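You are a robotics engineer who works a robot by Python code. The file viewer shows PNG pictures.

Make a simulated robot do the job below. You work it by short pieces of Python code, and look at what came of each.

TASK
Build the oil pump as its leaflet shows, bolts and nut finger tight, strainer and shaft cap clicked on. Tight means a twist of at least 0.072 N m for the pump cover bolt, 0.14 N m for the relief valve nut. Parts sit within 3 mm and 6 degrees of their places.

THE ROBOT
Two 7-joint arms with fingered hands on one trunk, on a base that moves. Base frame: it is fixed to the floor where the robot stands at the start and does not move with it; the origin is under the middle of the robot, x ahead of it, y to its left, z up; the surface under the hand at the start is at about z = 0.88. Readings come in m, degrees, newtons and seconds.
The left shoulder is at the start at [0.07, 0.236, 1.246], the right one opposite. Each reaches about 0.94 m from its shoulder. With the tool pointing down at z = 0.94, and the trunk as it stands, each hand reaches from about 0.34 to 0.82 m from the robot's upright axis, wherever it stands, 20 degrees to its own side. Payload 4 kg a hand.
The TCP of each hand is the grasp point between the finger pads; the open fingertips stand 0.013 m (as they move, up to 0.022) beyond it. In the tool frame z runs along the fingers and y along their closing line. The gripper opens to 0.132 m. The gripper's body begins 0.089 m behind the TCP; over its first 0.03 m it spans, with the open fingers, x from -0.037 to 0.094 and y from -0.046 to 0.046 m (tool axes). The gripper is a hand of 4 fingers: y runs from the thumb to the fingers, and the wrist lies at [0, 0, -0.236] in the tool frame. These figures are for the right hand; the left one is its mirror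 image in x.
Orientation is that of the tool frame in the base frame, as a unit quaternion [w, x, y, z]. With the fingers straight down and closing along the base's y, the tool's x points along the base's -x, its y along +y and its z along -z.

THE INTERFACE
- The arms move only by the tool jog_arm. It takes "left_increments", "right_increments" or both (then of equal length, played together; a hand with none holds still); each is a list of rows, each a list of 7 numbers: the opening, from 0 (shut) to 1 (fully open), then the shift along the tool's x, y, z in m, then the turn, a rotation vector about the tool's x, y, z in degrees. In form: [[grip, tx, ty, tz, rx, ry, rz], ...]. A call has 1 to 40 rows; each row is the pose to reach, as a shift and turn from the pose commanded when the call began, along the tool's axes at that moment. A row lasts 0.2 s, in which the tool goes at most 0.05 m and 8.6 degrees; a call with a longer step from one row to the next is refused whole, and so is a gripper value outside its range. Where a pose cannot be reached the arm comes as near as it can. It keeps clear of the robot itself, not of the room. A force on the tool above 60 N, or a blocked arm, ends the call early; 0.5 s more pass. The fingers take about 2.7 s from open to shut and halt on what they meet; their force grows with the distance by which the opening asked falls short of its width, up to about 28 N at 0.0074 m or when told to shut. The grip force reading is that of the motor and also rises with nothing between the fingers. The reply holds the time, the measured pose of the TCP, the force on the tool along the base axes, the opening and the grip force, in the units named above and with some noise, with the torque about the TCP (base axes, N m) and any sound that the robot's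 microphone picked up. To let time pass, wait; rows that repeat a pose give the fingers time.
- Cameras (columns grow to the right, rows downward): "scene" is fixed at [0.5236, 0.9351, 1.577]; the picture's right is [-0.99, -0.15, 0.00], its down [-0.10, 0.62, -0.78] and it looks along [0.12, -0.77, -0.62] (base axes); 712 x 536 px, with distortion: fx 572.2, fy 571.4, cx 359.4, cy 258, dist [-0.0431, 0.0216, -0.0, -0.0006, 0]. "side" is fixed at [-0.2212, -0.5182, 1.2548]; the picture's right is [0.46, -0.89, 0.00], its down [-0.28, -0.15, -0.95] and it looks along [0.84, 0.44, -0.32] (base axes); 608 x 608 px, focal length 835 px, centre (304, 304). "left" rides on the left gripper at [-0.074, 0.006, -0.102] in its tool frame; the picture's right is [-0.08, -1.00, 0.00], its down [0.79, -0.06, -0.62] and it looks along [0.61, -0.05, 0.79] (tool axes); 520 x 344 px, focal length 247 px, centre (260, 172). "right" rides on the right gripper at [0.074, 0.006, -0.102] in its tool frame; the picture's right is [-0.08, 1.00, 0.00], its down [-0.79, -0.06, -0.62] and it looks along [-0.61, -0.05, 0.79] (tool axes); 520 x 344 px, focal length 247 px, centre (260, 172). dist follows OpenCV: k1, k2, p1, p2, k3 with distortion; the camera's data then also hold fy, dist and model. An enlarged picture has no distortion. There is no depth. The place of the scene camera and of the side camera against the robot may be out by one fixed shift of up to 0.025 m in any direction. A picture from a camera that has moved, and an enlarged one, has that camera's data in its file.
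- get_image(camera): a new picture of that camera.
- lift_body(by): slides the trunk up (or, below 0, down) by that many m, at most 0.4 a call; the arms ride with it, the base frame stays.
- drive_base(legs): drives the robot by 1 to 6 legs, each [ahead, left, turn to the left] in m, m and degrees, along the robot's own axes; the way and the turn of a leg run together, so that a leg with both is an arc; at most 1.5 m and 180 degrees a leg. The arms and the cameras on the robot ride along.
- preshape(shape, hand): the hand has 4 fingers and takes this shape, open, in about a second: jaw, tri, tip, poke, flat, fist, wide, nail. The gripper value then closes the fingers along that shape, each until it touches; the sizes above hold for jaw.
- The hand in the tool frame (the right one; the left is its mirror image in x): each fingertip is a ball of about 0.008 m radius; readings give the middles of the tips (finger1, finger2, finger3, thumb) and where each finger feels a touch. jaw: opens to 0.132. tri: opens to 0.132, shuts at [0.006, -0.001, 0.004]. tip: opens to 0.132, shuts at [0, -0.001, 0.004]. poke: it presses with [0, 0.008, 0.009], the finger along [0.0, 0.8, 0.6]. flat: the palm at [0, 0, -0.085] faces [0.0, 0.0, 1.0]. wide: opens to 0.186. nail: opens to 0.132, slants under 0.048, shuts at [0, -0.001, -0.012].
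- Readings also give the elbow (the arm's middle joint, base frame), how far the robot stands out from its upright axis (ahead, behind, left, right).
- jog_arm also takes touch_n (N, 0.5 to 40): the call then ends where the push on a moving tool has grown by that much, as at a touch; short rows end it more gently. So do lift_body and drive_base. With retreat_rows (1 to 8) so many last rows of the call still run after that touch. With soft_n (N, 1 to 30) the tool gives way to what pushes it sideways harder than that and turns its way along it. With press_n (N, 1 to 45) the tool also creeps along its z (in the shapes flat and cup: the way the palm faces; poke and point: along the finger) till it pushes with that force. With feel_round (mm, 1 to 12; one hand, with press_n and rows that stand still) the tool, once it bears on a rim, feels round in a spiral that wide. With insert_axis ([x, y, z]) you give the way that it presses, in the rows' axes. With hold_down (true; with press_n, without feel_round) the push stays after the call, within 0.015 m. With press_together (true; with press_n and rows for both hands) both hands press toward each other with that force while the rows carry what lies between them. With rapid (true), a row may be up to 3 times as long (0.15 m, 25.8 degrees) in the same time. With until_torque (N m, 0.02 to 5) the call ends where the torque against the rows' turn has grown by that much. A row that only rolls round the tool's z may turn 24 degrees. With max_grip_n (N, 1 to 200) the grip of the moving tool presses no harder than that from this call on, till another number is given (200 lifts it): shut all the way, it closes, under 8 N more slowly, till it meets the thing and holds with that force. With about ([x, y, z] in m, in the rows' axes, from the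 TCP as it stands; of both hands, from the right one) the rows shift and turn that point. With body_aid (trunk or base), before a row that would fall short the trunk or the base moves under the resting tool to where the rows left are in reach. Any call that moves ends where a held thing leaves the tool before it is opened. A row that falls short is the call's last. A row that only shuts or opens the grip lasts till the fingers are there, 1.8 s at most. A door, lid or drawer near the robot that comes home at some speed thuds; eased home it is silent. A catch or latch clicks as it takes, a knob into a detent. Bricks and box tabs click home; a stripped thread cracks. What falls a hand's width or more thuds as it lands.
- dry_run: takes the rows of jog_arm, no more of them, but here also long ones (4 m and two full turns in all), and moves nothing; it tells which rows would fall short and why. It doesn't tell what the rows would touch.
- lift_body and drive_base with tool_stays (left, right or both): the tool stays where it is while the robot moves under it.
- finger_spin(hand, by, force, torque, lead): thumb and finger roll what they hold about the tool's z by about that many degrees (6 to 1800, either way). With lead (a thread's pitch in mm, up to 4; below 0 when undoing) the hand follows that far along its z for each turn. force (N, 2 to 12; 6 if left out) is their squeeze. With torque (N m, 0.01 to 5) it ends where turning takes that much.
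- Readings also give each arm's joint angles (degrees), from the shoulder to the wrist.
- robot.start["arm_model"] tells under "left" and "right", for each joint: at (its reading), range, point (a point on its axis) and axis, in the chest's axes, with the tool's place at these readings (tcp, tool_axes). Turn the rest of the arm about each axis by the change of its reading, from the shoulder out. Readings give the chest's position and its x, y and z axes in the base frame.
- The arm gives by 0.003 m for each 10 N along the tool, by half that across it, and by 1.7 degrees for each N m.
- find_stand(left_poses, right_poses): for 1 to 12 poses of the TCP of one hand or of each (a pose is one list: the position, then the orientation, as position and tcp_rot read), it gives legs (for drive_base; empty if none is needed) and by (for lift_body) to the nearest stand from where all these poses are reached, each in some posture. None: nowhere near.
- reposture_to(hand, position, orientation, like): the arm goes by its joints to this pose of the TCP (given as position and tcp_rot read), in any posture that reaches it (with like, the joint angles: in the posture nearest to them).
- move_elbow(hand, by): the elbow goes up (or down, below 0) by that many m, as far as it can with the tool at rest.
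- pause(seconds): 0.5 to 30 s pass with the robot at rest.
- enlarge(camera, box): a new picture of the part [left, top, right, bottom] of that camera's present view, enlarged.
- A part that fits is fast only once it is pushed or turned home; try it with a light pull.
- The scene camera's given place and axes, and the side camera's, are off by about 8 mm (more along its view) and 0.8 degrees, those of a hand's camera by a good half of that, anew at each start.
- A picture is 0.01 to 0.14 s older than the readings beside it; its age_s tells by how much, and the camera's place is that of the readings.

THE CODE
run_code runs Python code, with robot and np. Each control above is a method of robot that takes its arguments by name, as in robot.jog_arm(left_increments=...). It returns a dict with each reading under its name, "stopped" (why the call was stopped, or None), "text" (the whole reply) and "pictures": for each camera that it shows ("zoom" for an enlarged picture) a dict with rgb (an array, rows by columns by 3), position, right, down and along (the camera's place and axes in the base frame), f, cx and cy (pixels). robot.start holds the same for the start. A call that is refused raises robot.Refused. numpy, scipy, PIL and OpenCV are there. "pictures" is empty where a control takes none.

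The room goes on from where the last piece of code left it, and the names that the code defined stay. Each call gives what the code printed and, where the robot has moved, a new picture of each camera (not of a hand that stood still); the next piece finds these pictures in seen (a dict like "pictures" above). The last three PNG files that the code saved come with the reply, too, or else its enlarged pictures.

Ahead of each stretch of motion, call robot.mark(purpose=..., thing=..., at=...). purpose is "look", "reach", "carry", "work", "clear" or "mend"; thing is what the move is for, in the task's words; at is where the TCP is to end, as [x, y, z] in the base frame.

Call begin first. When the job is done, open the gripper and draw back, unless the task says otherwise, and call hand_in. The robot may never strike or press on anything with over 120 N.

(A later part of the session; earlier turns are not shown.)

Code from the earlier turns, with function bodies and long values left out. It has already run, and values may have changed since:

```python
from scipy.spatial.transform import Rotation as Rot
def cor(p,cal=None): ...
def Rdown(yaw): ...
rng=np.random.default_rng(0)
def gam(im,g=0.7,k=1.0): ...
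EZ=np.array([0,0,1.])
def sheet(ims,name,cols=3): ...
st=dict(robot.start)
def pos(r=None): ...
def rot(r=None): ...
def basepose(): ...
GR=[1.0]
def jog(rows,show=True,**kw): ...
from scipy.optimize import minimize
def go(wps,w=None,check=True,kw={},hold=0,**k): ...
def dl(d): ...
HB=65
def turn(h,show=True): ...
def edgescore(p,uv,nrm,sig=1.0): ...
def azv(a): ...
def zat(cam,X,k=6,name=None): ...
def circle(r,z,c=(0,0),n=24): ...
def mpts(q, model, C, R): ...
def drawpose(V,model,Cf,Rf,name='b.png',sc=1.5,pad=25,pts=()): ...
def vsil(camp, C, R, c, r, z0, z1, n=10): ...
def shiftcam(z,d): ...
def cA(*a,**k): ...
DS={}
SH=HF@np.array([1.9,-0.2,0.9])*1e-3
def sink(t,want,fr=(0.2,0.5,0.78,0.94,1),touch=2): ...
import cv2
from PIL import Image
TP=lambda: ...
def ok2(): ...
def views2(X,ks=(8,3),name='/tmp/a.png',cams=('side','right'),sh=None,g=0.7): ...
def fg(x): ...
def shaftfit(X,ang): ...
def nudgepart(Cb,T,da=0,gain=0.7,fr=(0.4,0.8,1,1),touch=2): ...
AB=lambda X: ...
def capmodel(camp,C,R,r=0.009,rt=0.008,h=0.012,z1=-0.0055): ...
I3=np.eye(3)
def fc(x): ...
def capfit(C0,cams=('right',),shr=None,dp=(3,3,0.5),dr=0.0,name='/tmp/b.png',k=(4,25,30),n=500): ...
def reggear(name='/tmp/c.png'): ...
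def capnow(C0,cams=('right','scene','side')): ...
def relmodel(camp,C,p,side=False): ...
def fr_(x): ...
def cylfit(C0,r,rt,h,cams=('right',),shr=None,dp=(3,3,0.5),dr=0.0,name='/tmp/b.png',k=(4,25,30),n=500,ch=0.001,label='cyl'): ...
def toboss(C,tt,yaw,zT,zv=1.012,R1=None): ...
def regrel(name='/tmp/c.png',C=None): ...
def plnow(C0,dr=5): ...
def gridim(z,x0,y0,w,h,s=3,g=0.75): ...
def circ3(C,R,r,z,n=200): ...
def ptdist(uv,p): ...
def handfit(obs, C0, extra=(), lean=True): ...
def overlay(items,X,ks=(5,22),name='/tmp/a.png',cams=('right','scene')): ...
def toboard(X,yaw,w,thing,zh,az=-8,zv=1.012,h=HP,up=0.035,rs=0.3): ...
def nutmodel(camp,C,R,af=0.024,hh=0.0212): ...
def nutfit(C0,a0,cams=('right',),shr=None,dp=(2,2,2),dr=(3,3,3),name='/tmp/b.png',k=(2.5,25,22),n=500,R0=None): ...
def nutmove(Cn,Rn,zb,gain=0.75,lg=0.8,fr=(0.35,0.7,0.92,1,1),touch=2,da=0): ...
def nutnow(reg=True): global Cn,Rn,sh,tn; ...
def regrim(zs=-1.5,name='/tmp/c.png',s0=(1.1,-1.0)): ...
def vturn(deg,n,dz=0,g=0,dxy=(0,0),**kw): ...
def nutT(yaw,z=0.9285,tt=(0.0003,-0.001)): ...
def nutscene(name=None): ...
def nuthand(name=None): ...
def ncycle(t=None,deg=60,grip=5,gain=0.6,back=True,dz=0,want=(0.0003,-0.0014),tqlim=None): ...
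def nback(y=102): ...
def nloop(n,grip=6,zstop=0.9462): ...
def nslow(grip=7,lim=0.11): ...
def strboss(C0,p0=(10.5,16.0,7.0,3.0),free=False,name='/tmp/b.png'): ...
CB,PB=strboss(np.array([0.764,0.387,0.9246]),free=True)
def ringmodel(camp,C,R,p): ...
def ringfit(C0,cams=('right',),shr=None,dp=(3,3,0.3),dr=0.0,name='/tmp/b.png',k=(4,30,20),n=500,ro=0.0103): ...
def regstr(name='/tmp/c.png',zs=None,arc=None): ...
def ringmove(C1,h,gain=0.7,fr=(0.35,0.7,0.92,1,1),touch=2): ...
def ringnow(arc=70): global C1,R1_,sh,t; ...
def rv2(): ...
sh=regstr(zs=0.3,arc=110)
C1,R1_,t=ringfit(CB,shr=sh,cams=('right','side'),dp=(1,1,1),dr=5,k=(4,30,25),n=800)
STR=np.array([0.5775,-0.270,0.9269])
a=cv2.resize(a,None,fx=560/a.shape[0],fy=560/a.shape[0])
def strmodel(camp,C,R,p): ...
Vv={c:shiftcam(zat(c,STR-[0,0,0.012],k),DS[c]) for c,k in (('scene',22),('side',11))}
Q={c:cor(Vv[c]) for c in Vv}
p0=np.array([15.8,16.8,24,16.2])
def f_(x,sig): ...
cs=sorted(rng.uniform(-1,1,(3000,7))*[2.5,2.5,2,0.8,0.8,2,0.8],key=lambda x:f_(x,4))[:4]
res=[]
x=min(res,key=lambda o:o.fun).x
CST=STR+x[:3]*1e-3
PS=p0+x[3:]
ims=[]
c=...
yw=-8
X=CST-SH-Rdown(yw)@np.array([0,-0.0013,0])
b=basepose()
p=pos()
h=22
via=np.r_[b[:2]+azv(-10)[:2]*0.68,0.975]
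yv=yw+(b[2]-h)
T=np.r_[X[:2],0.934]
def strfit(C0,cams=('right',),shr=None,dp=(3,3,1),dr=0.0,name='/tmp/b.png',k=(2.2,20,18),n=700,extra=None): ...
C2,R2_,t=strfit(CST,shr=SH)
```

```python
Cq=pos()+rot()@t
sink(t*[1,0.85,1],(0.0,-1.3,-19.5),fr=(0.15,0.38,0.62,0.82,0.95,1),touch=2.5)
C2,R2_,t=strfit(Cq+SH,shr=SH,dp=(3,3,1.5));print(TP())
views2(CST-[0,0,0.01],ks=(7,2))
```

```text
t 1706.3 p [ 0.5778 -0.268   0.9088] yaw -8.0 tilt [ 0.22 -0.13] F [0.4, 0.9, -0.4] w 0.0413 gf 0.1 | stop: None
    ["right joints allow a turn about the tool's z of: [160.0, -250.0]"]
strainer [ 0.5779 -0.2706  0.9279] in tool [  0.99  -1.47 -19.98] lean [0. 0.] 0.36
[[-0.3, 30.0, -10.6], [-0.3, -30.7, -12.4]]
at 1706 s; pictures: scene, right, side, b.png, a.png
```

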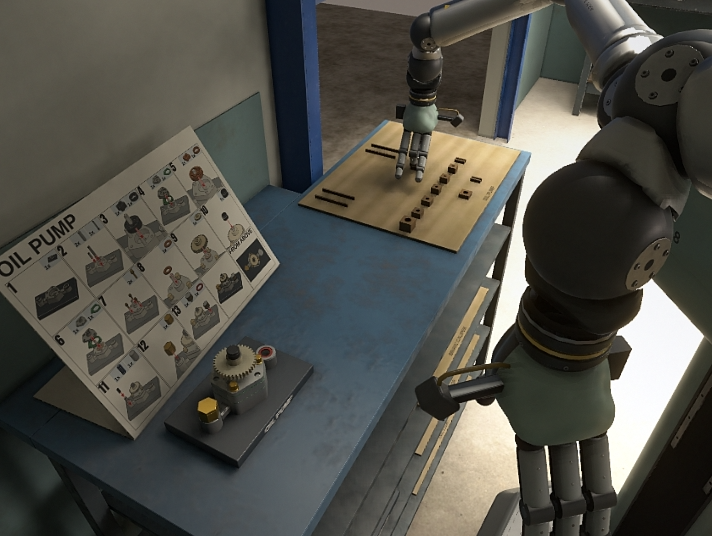

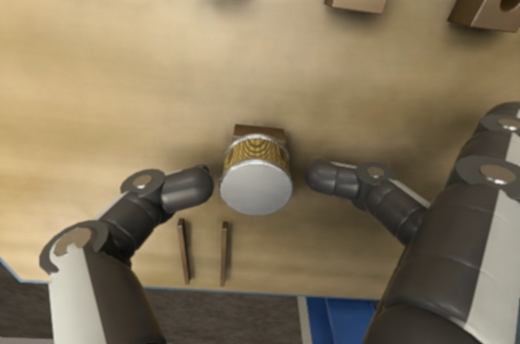

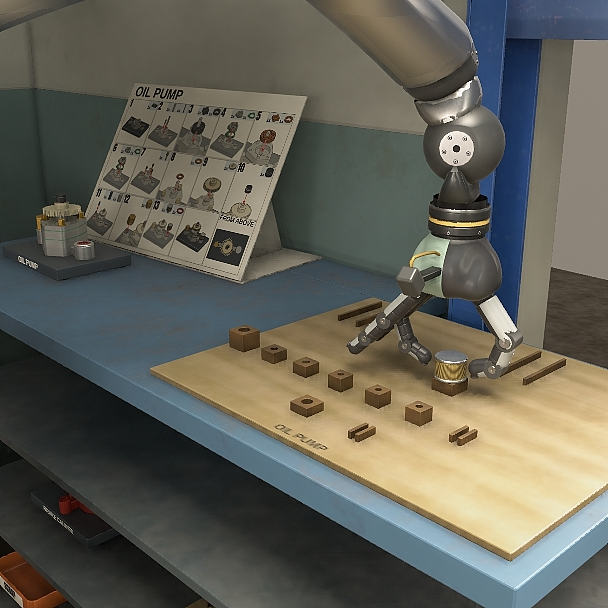

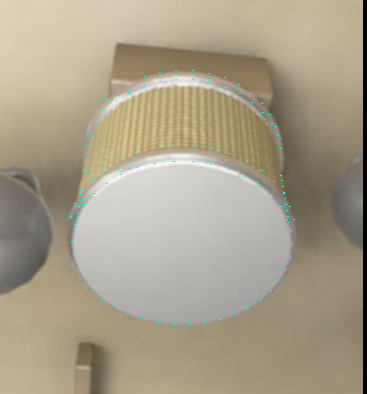

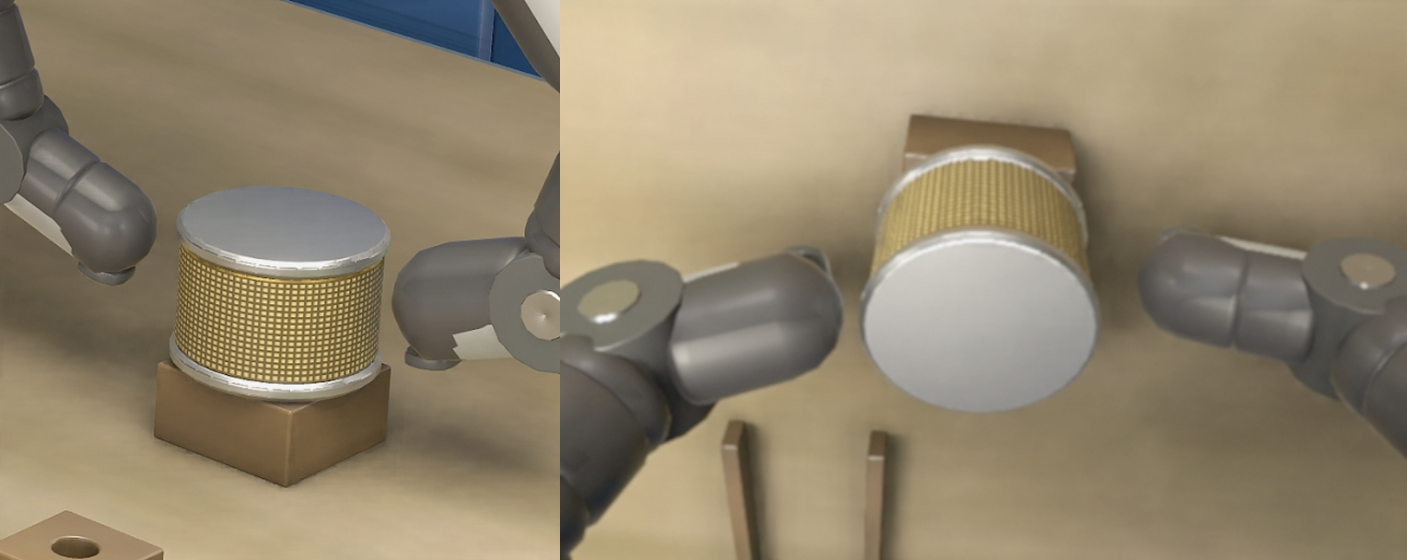

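```python
jog([[GR[0]-0.02,0.0003,-0.0002,0.0007,0,0,0],[0,0.0003,-0.0002,0.0007,0,0,0]],max_grip_n=5)
if 0.026<st['right_grip_width']<0.035:
    robot.mark(purpose='carry',thing='strainer',at=[float(CB[0]),float(CB[1]),0.928])
    jog([[0,0,0,-z,0,0,0] for z in (0.002,0.006,0.012,0.019,0.027,0.034)])
C2,R2_,t=strfit(pos()+rot()@np.array([0.0005,-0.0015,-0.0205])+SH,shr=SH,dp=(3,3,2.5),dr=6,cams=('right','side'),k=(2.2,20,9));print(TP())
views2(C2-[0,0,0.02],ks=(7,2))
```

```text
t 1708.0 p [ 0.5772 -0.2687  0.9073] yaw -8.0 tilt [ 0.22 -0.13] F [0.2, 0.7, 0.5] w 0.0277 gf 4.6 | stop: None
    ['right_touch: [-, [0.0006, 0.0157, -0.0103], -, [0.0004, -0.0172, -0.0141]]', "right joints allow a turn about the tool's z of: [160.0, -250.0]"]
t 1709.7 p [ 0.577  -0.2712  0.9411] yaw -8.0 tilt [ 0.22 -0.13] F [-0.8, -0.4, -0.2] w 0.0269 gf 4.7 | stop: None
    ['right_touch: [-, [-0.0005, 0.0153, -0.0116], -, [0.0003, -0.0172, -0.0137]]', "right joints allow a turn about the tool's z of: [170.0, -250.0]"]
strainer [ 0.575  -0.273   0.9609] in tool [  3.14  -0.88 -20.73] lean [-1.   2.2] 0.66
[[-0.2, 20.8, -10.8], [0.0, -24.2, -12.6]]
at 1710 s; pictures: scene, right, side, b.png, a.png
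```

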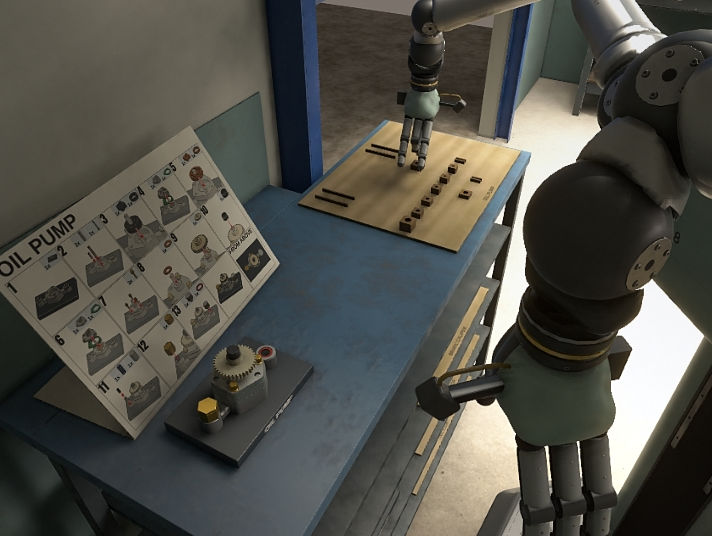

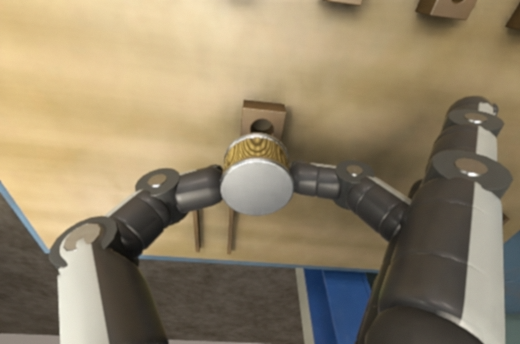

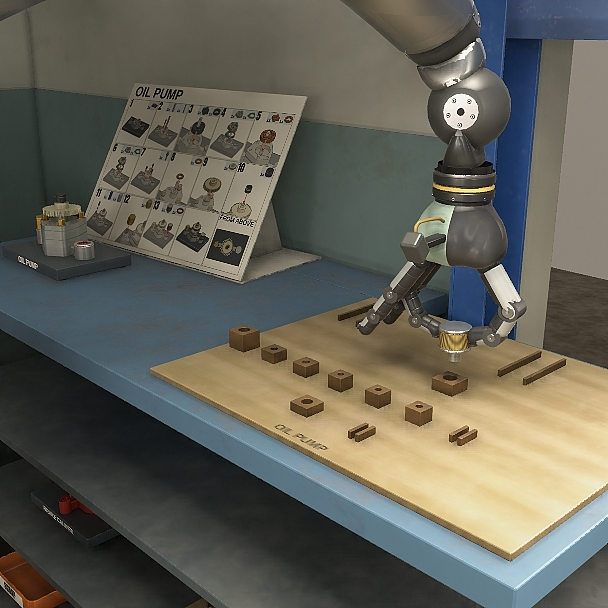

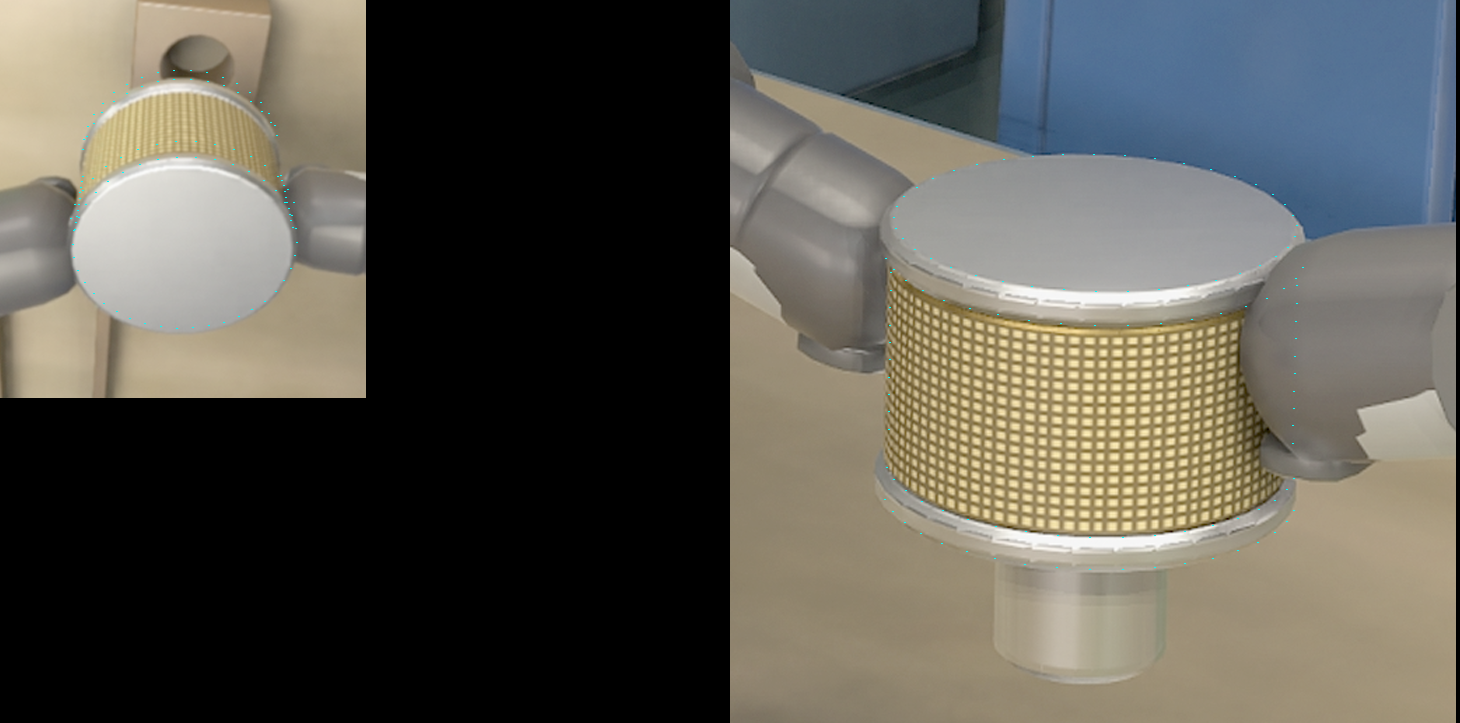

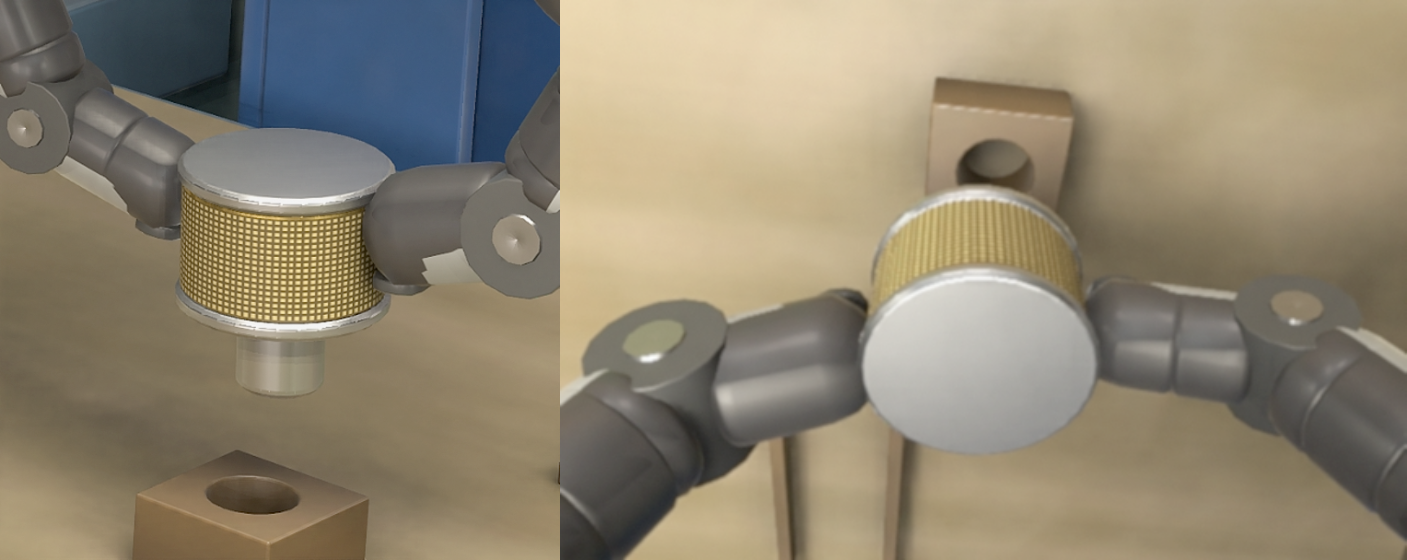

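```python
ts=np.array([0.0008,-0.0012,-0.0207])
b=basepose();p0=pos();via=np.r_[b[:2]+azv(-46)[:2]*0.66,0.985];yw=70
go([p0+[0,0,0.02],via],yaw=yw-(HB-b[2]),R1=Rdown(yw-(HB-b[2])),rspan=(0.15,1),acc=0.008,rnd=0.025)
turn(HB);print(basepose())
SHB=np.array([0.0017,-0.001,0.0003])
toboss(CB,ts,yw,0.952,zv=0.978)
sh=regstr(zs=0.3,arc=80)
C2,R2_,t=strfit(pos()+rot()@ts+sh,shr=sh,dp=(3,3,2.5),dr=6,cams=('right','side'),k=(2.2,20,16))
print('stem end off',((C2-R2_[:,2]*0.038-CB)*1e3).round(2))
```

```text
t 1712.1 p [ 0.5499 -0.1321  0.9854] yaw 25.4 tilt [-0.19  0.31] F [0.8, -0.6, 0.1] w 0.0269 gf 5.6 | stop: None
    ['right_touch: [-, [-0.0003, 0.0147, -0.0111], -, [0.0003, -0.0173, -0.0139]]', "right joints allow a turn about the tool's z of: [170.0, -190.0]"]
t 1714.3 p [0.7445 0.3111 0.9857] yaw 68.7 tilt [-0.19 -0.13] F [0.1, 0.5, 0.8] w 0.0269 gf 5.3 | stop: None
    ['right_touch: [-, [0.0011, 0.0135, -0.0111], -, [-0.0002, -0.0186, -0.0132]]']
[ 0.0927  0.3365 63.8   ]
t 1716.3 p [0.7624 0.3872 0.9502] yaw 69.8 tilt [0.09 0.07] F [-0.3, 0.4, 0.1] w 0.0269 gf 5.4 | stop: None
    ['right_touch: [-, [-0.0001, 0.0141, -0.0108], -, [0.0001, -0.0181, -0.0143]]', "right joints allow a turn about the tool's z of: [160.0, -190.0]"]
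shift [ 0.09 -1.12  0.3 ] 0.418
strainer [0.7646 0.3856 0.9698] in tool [ -0.29  -2.23 -19.35] lean [-1.7 -1.1] 0.72
stem end off [ 3.69 -0.7   7.52]
at 1716 s; pictures: scene, right, left, side, c.png, b.png
```

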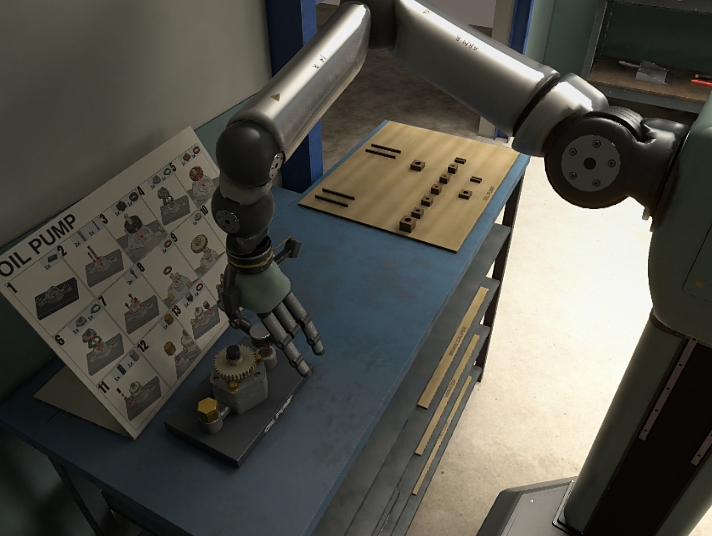

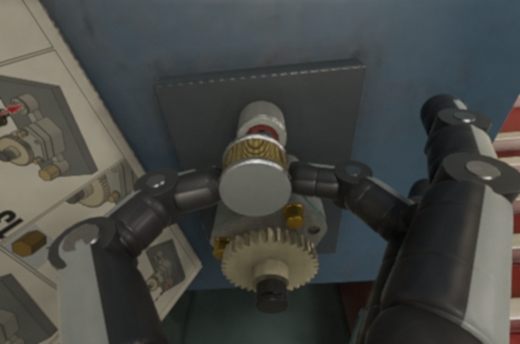

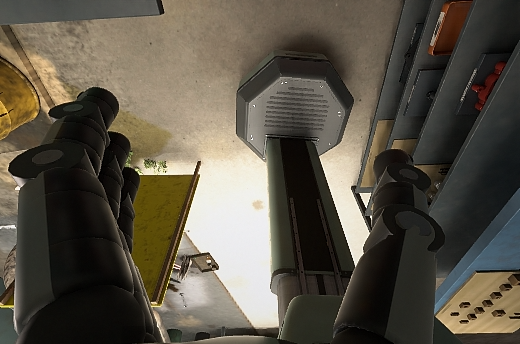

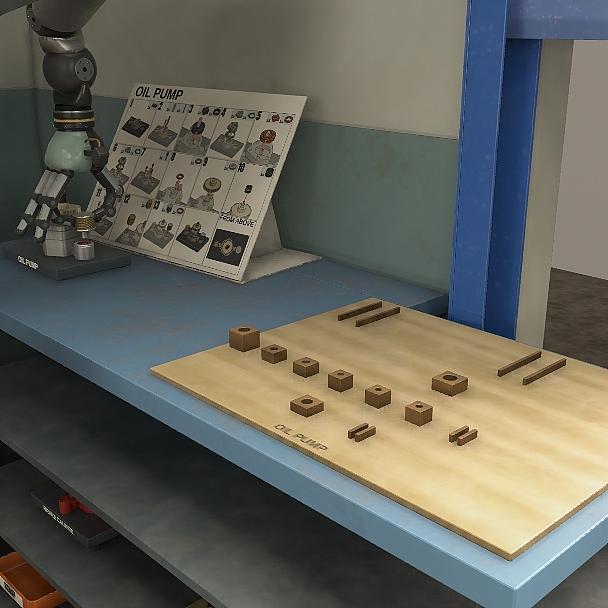

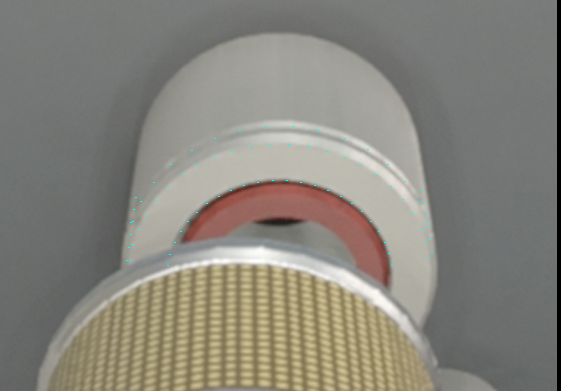

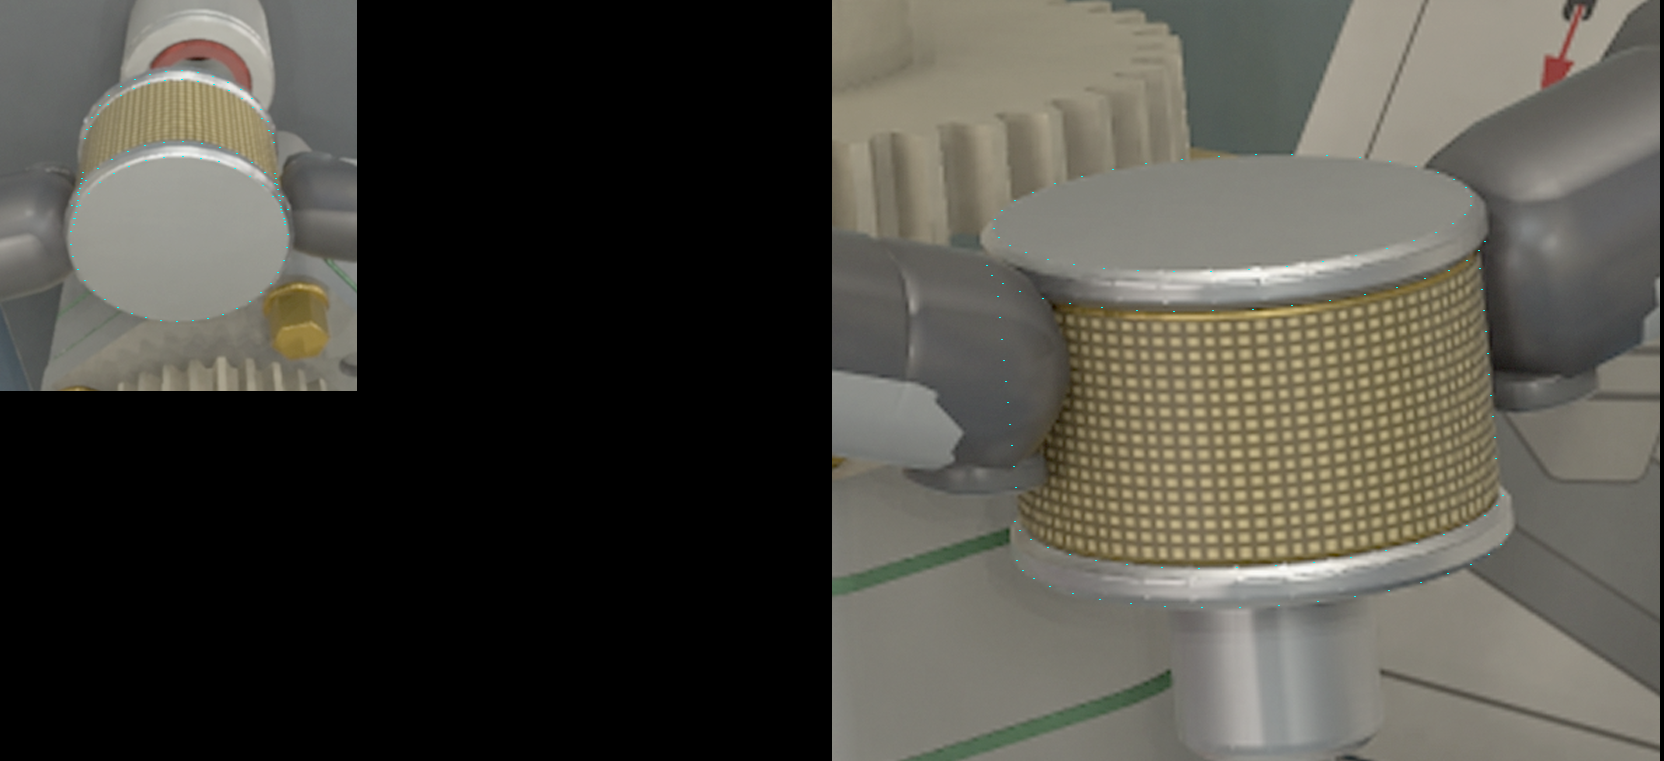

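```python
def strmove(h,gain=0.7,lg=0.8,fr=(0.35,0.7,0.92,1,1),touch=2):
    Cb=C2-R2_[:,2]*0.038;d=CB+[0,0,h]-Cb;d[:2]*=gain;rv=rot().T@(np.degrees(np.cross(R2_[:,2],EZ))*lg);ab_=rot().T@(Cb-sh-pos())
    rows=[[GR[0]]+dl(np.r_[d[:2]*min(1,f*1.6),d[2]*f])+[float(v) for v in rv*min(1,f*1.6)] for f in fr];print('move',(d*1e3).round(2),rv.round(1))
    return jog(rows,about=[float(v) for v in ab_],touch_n=touch)
def strnow(arc=60,reg=True):
    global sh,C2,R2_,t
    if reg: sh=regstr(zs=0.3,arc=arc)
    C2,R2_,t=strfit(pos()+rot()@ts+sh,shr=sh,dp=(3,3,2.5),dr=5,cams=('right','side'),k=(2.2,20,16))
    print('stem end off',((C2-R2_[:,2]*0.038-CB)*1e3).round(2))
    z=shiftcam(zat('side',CB+[0,0,0.008],22),DS['side']);a=cv2.resize(gam(z['rgb'],0.7),(700,700),interpolation=cv2.INTER_CUBIC)
    b=cv2.resize(gam(zat('scene',CB+[0,0,0.01],20)['rgb'],0.7),(930,700),interpolation=cv2.INTER_CUBIC);Image.fromarray(np.hstack([a,b])).save('/tmp/a.png')
strmove(0.0035,gain=0.75)
strnow()
```

```text
move [-2.77  0.53 -4.02] [-1.   1.3  0. ]
t 1717.5 p [0.7591 0.3888 0.9479] yaw 69.8 tilt [-1.51 -0.64] F [0.7, -0.5, 0.2] w 0.0269 gf 5.2 | stop: None
    ['right_touch: [-, [0.0006, 0.0141, -0.0115], -, [-0.0009, -0.0182, -0.0137]]', "right joints allow a turn about the tool's z of: [170.0, -190.0]"]
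shift [ 1.8  -1.22  0.3 ] 0.429
strainer [0.7636 0.3874 0.9669] in tool [ -0.44  -2.21 -18.72] lean [-0.4 -0.2] 0.71
stem end off [1.84 0.54 4.5 ]
at 1718 s; pictures: scene, right, side, c.png, b.png, a.png
```

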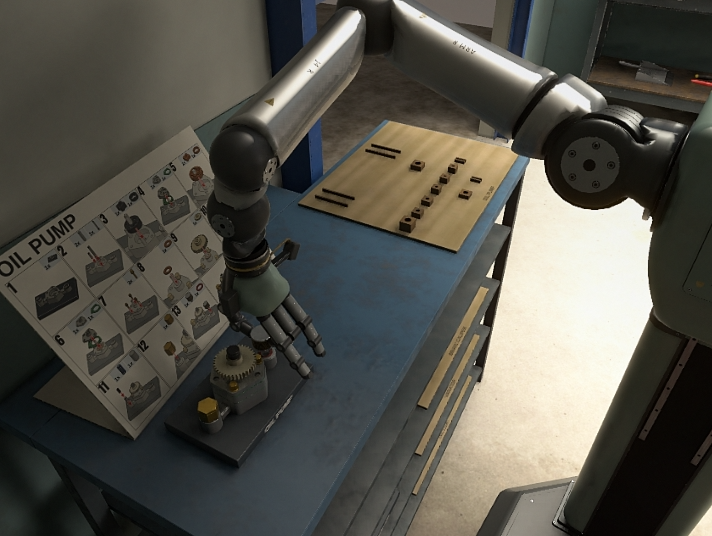

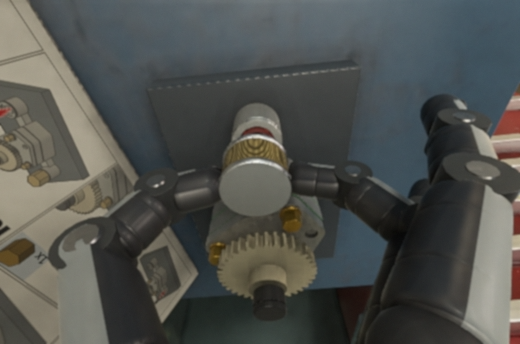

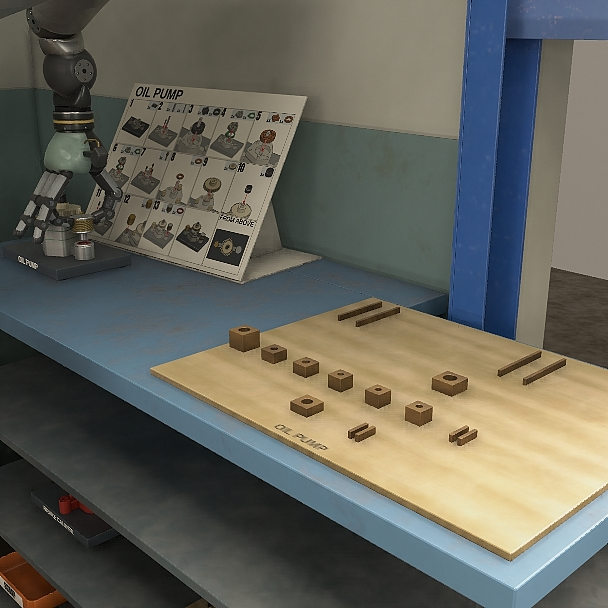

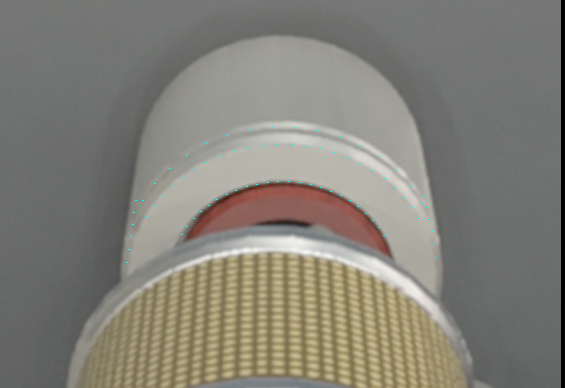

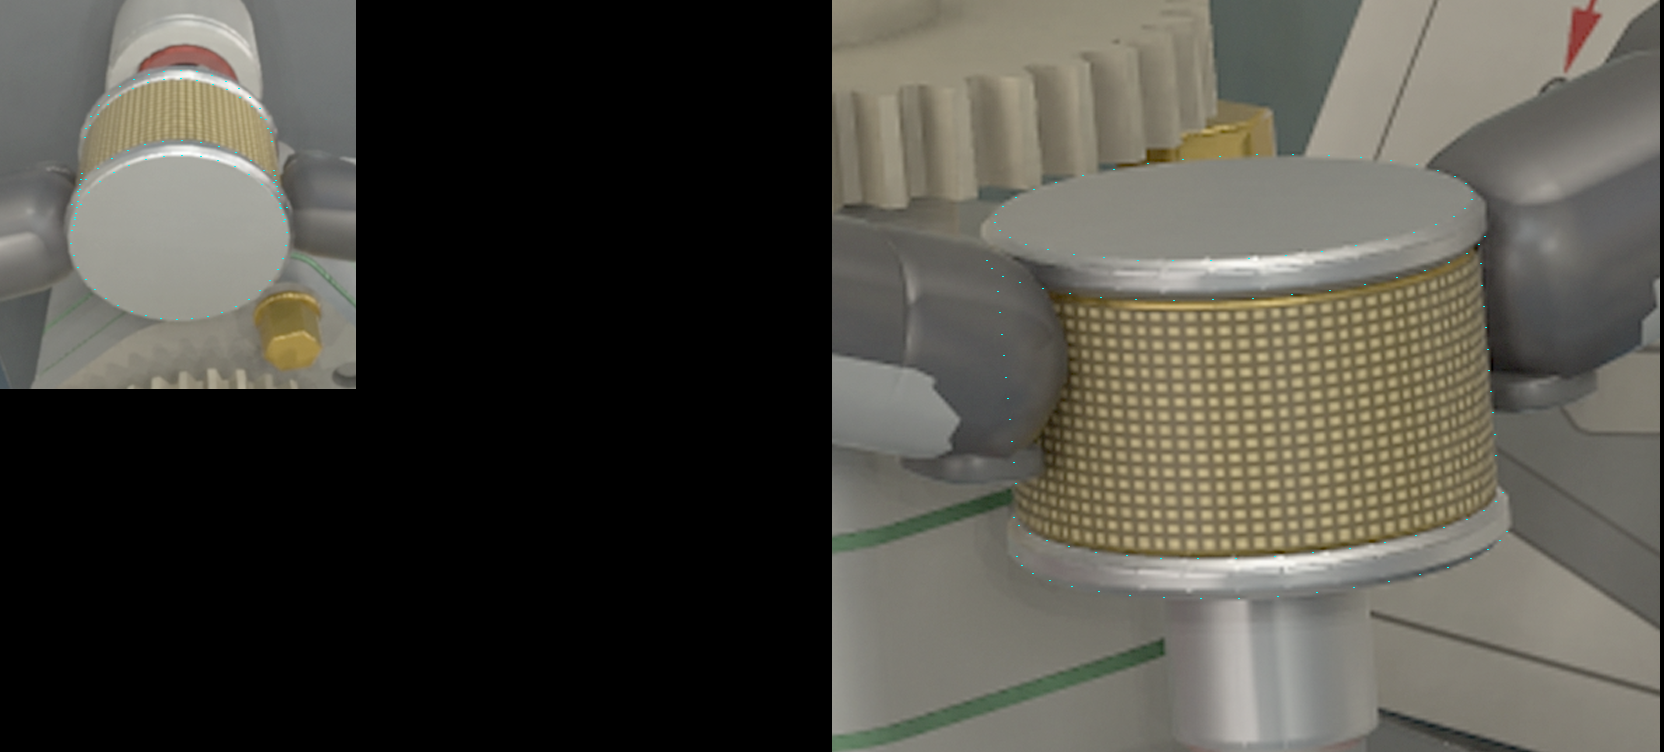

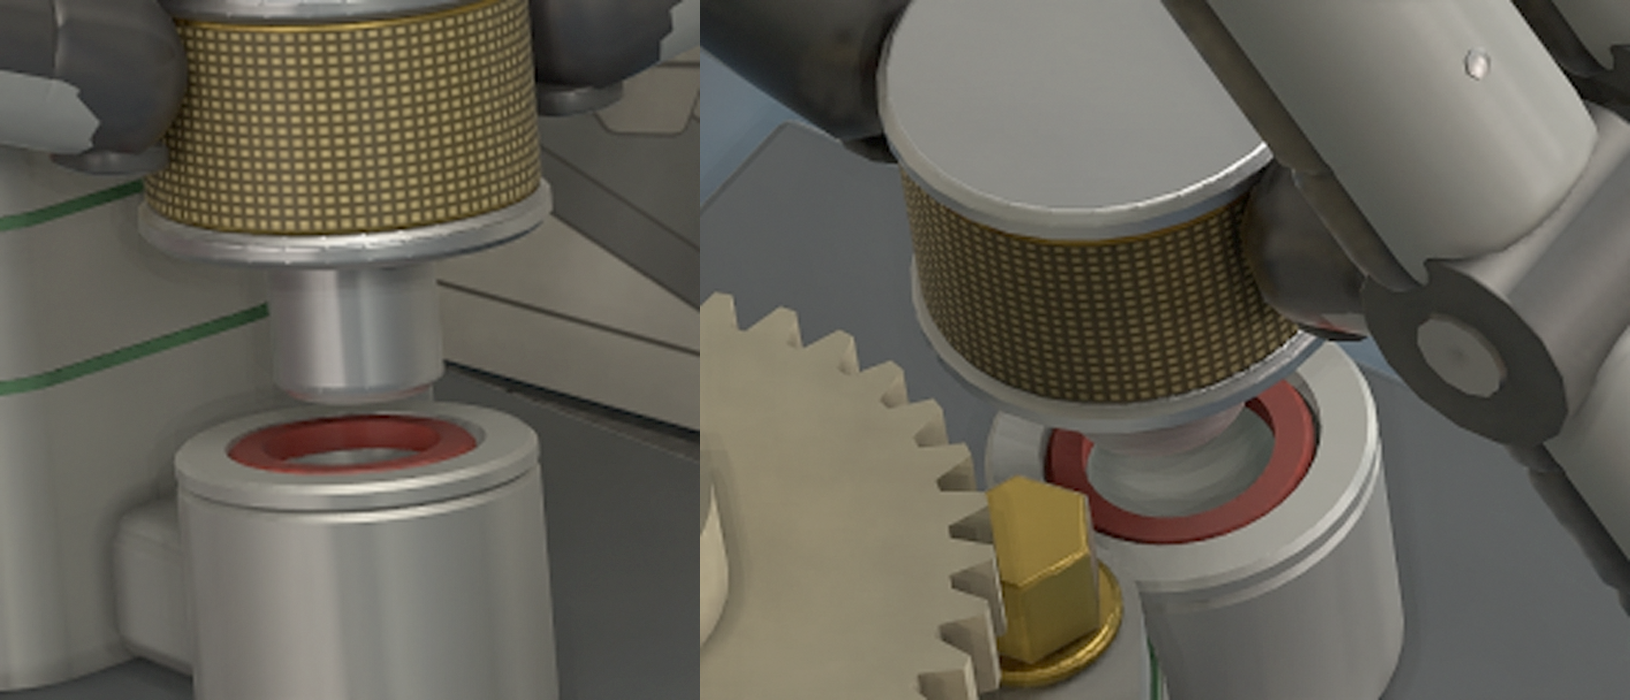

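```python
strmove(0.0022,gain=0.8,lg=0,fr=(0.5,1,1))
strnow(55)
```

```text
move [-1.47 -0.43 -2.3 ] [0. 0. 0.]
t 1718.3 p [0.7593 0.3888 0.9451] yaw 69.8 tilt [-1.51 -0.64] F [0.7, 1.4, -0.4] w 0.0269 gf 5.0 | stop: None
    ['right_touch: [-, [0.0007, 0.014, -0.0109], -, [-0.0004, -0.0178, -0.0138]]', "right joints allow a turn about the tool's z of: [160.0, -190.0]"]
shift [ 0.28 -1.51  0.3 ] 0.414
strainer [0.7621 0.3869 0.9645] in tool [ -0.14  -2.07 -19.18] lean [-0.3 -0.1] 0.72
stem end off [ 0.21 -0.01  2.17]
at 1718 s; pictures: scene, side, c.png, b.png, a.png
```

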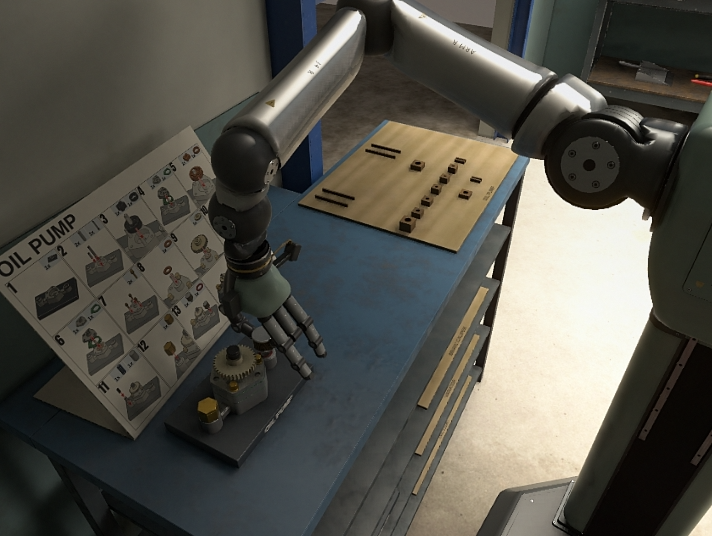

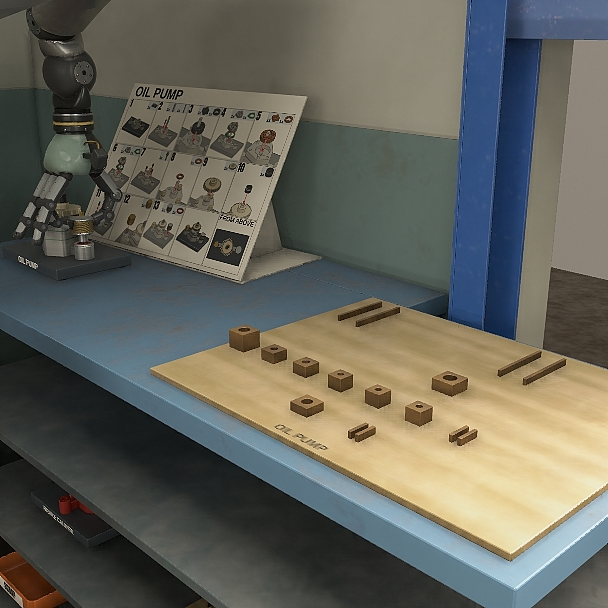

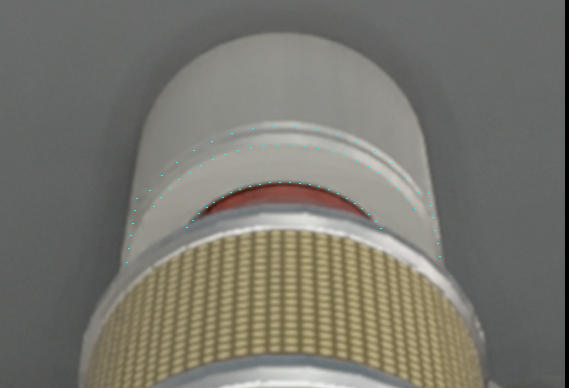

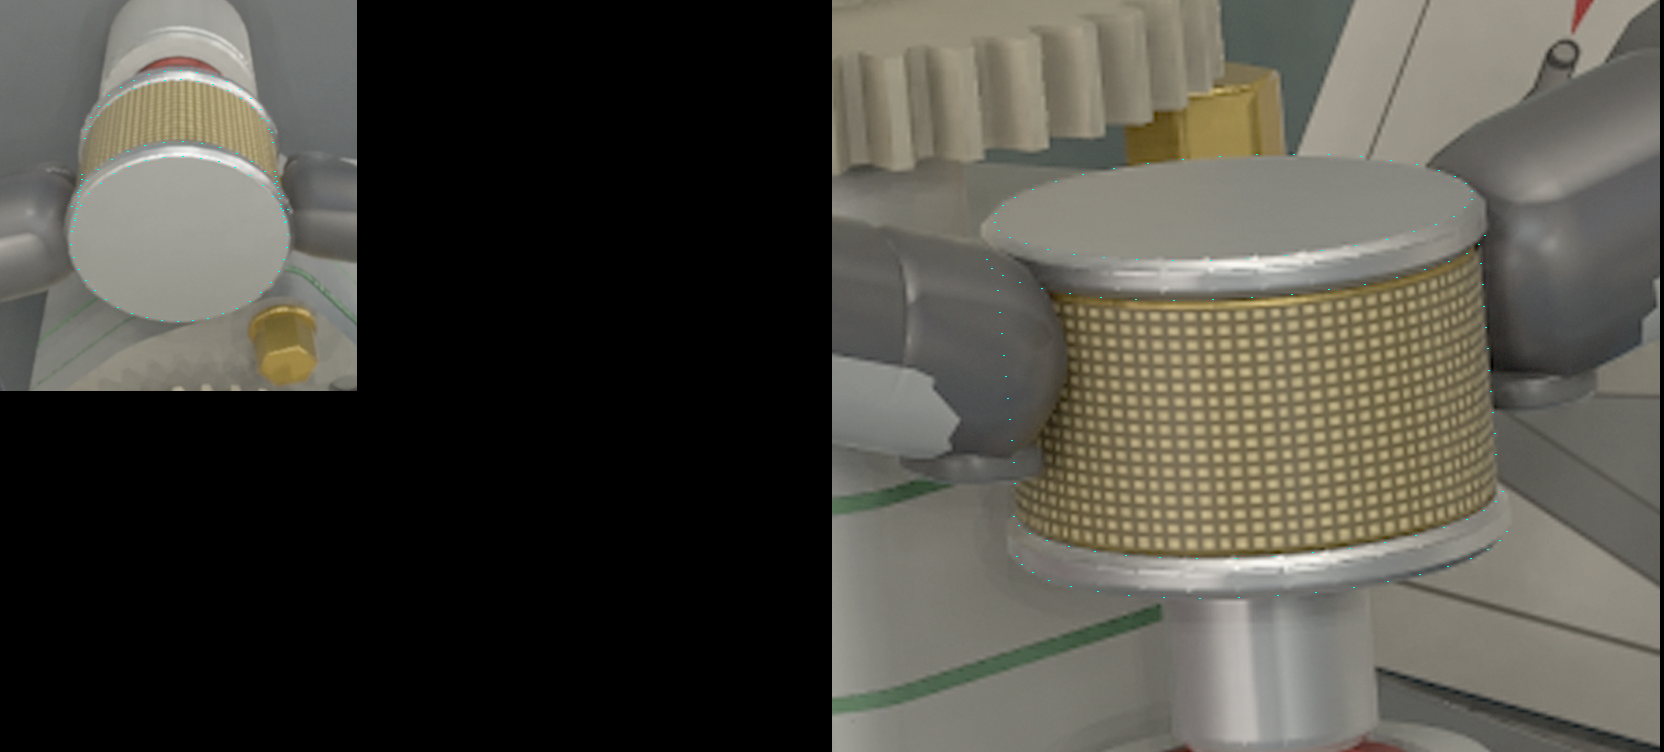

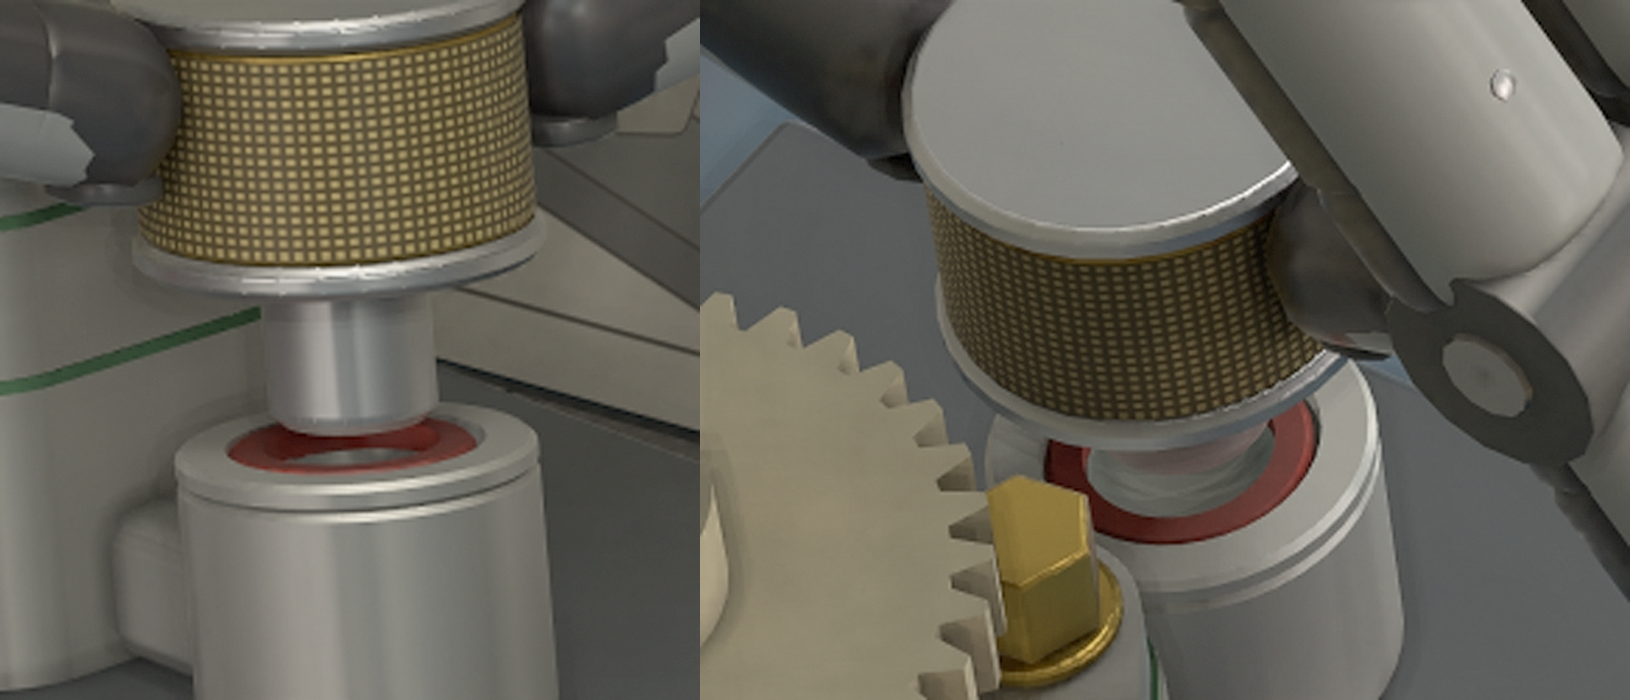

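```python
jog([[0]+dl([0,0.0001,-z])+[0,0,0] for z in (0.001,0.0022,0.0035,0.005,0.0068,0.0088,0.011,0.013,0.0148,0.016)],touch_n=2.5)
def strw():
    global C2,R2_
    best=None
    C0=np.r_[CB[:2],0.956];Vv={c:shiftcam(zat(c,CB+[0,0,0.018],k),DS[c]) for c,k in (('scene',20),('side',16))};Q={c:cor(Vv[c]) for c in Vv}
    Ms={c:strmodel(np.array(Q[c]['position']),C0,I3,PS) for c in Vv}
    def pose(x): return C0+x[:3]*1e-3,Rot.from_rotvec(np.radians([x[3],x[4],0])).as_matrix()
    def f(x,sig): C,R=pose(x);return -sum(edgescore(Vv[c],*mpts(Q[c],Ms[c],C,R),sig).mean() for c in Vv)
    cs=sorted((np.array([0,0,z,0,0.]) for z in np.arange(-10,10,0.3)),key=lambda x:f(x,3))[:3];res=[]
    for x in cs:
        for sig in (2.5,1.2): o=minimize(f,x,args=(sig,),method='Nelder-Mead',options=dict(initial_simplex=x+np.vstack([np.zeros(5),np.diag([.4,.4,.4,1,1])]),xatol=0.01,maxfev=500));x=o.x
        res.append(o)
    o=min(res,key=lambda o:o.fun);C2,R2_=pose(o.x);ims=[]
    for c in Vv: drawpose({c:Vv[c]},Ms[c],C2,R2_,'/tmp/b.png',1.4,130);ims.append(np.array(Image.open('/tmp/b.png')))
    sheet(ims,'/tmp/b.png',2);print('top off',((C2-CB)*1e3).round(2),'lean',np.degrees(R2_[:2,2]).round(1),round(-o.fun,2),'in tool',(rot().T@(C2-sh-pos())*1e3).round(1))
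strw()
```

```text
t 1721.1 p [0.757  0.3897 0.9299] yaw 69.8 tilt [-1.51 -0.64] F [0.0, 0.9, 1.7] w 0.0236 gf 5.3 | stop: stopped in row 10 (right hand): the force on the tool changed by as much as was asked; the commanded pose now lies on the row's line, as far along as the tool got
    ['right_touch: [-, [-0.0001, 0.0129, -0.004], -, [0.0004, -0.0183, -0.0034]]', "right joints allow a turn about the tool's z of: [160.0, -190.0]", "stopped in row 10 (right hand): the force on the tool changed by as much as was asked; the commanded pose now lies on the row's line, as far along as the tool got"]
top off [-0.51  0.56 25.31] lean [-1.5  0.1] 0.6 in tool [ -0.5  -3.8 -19.6]
at 1721 s; pictures: scene, right, side, b.png
```

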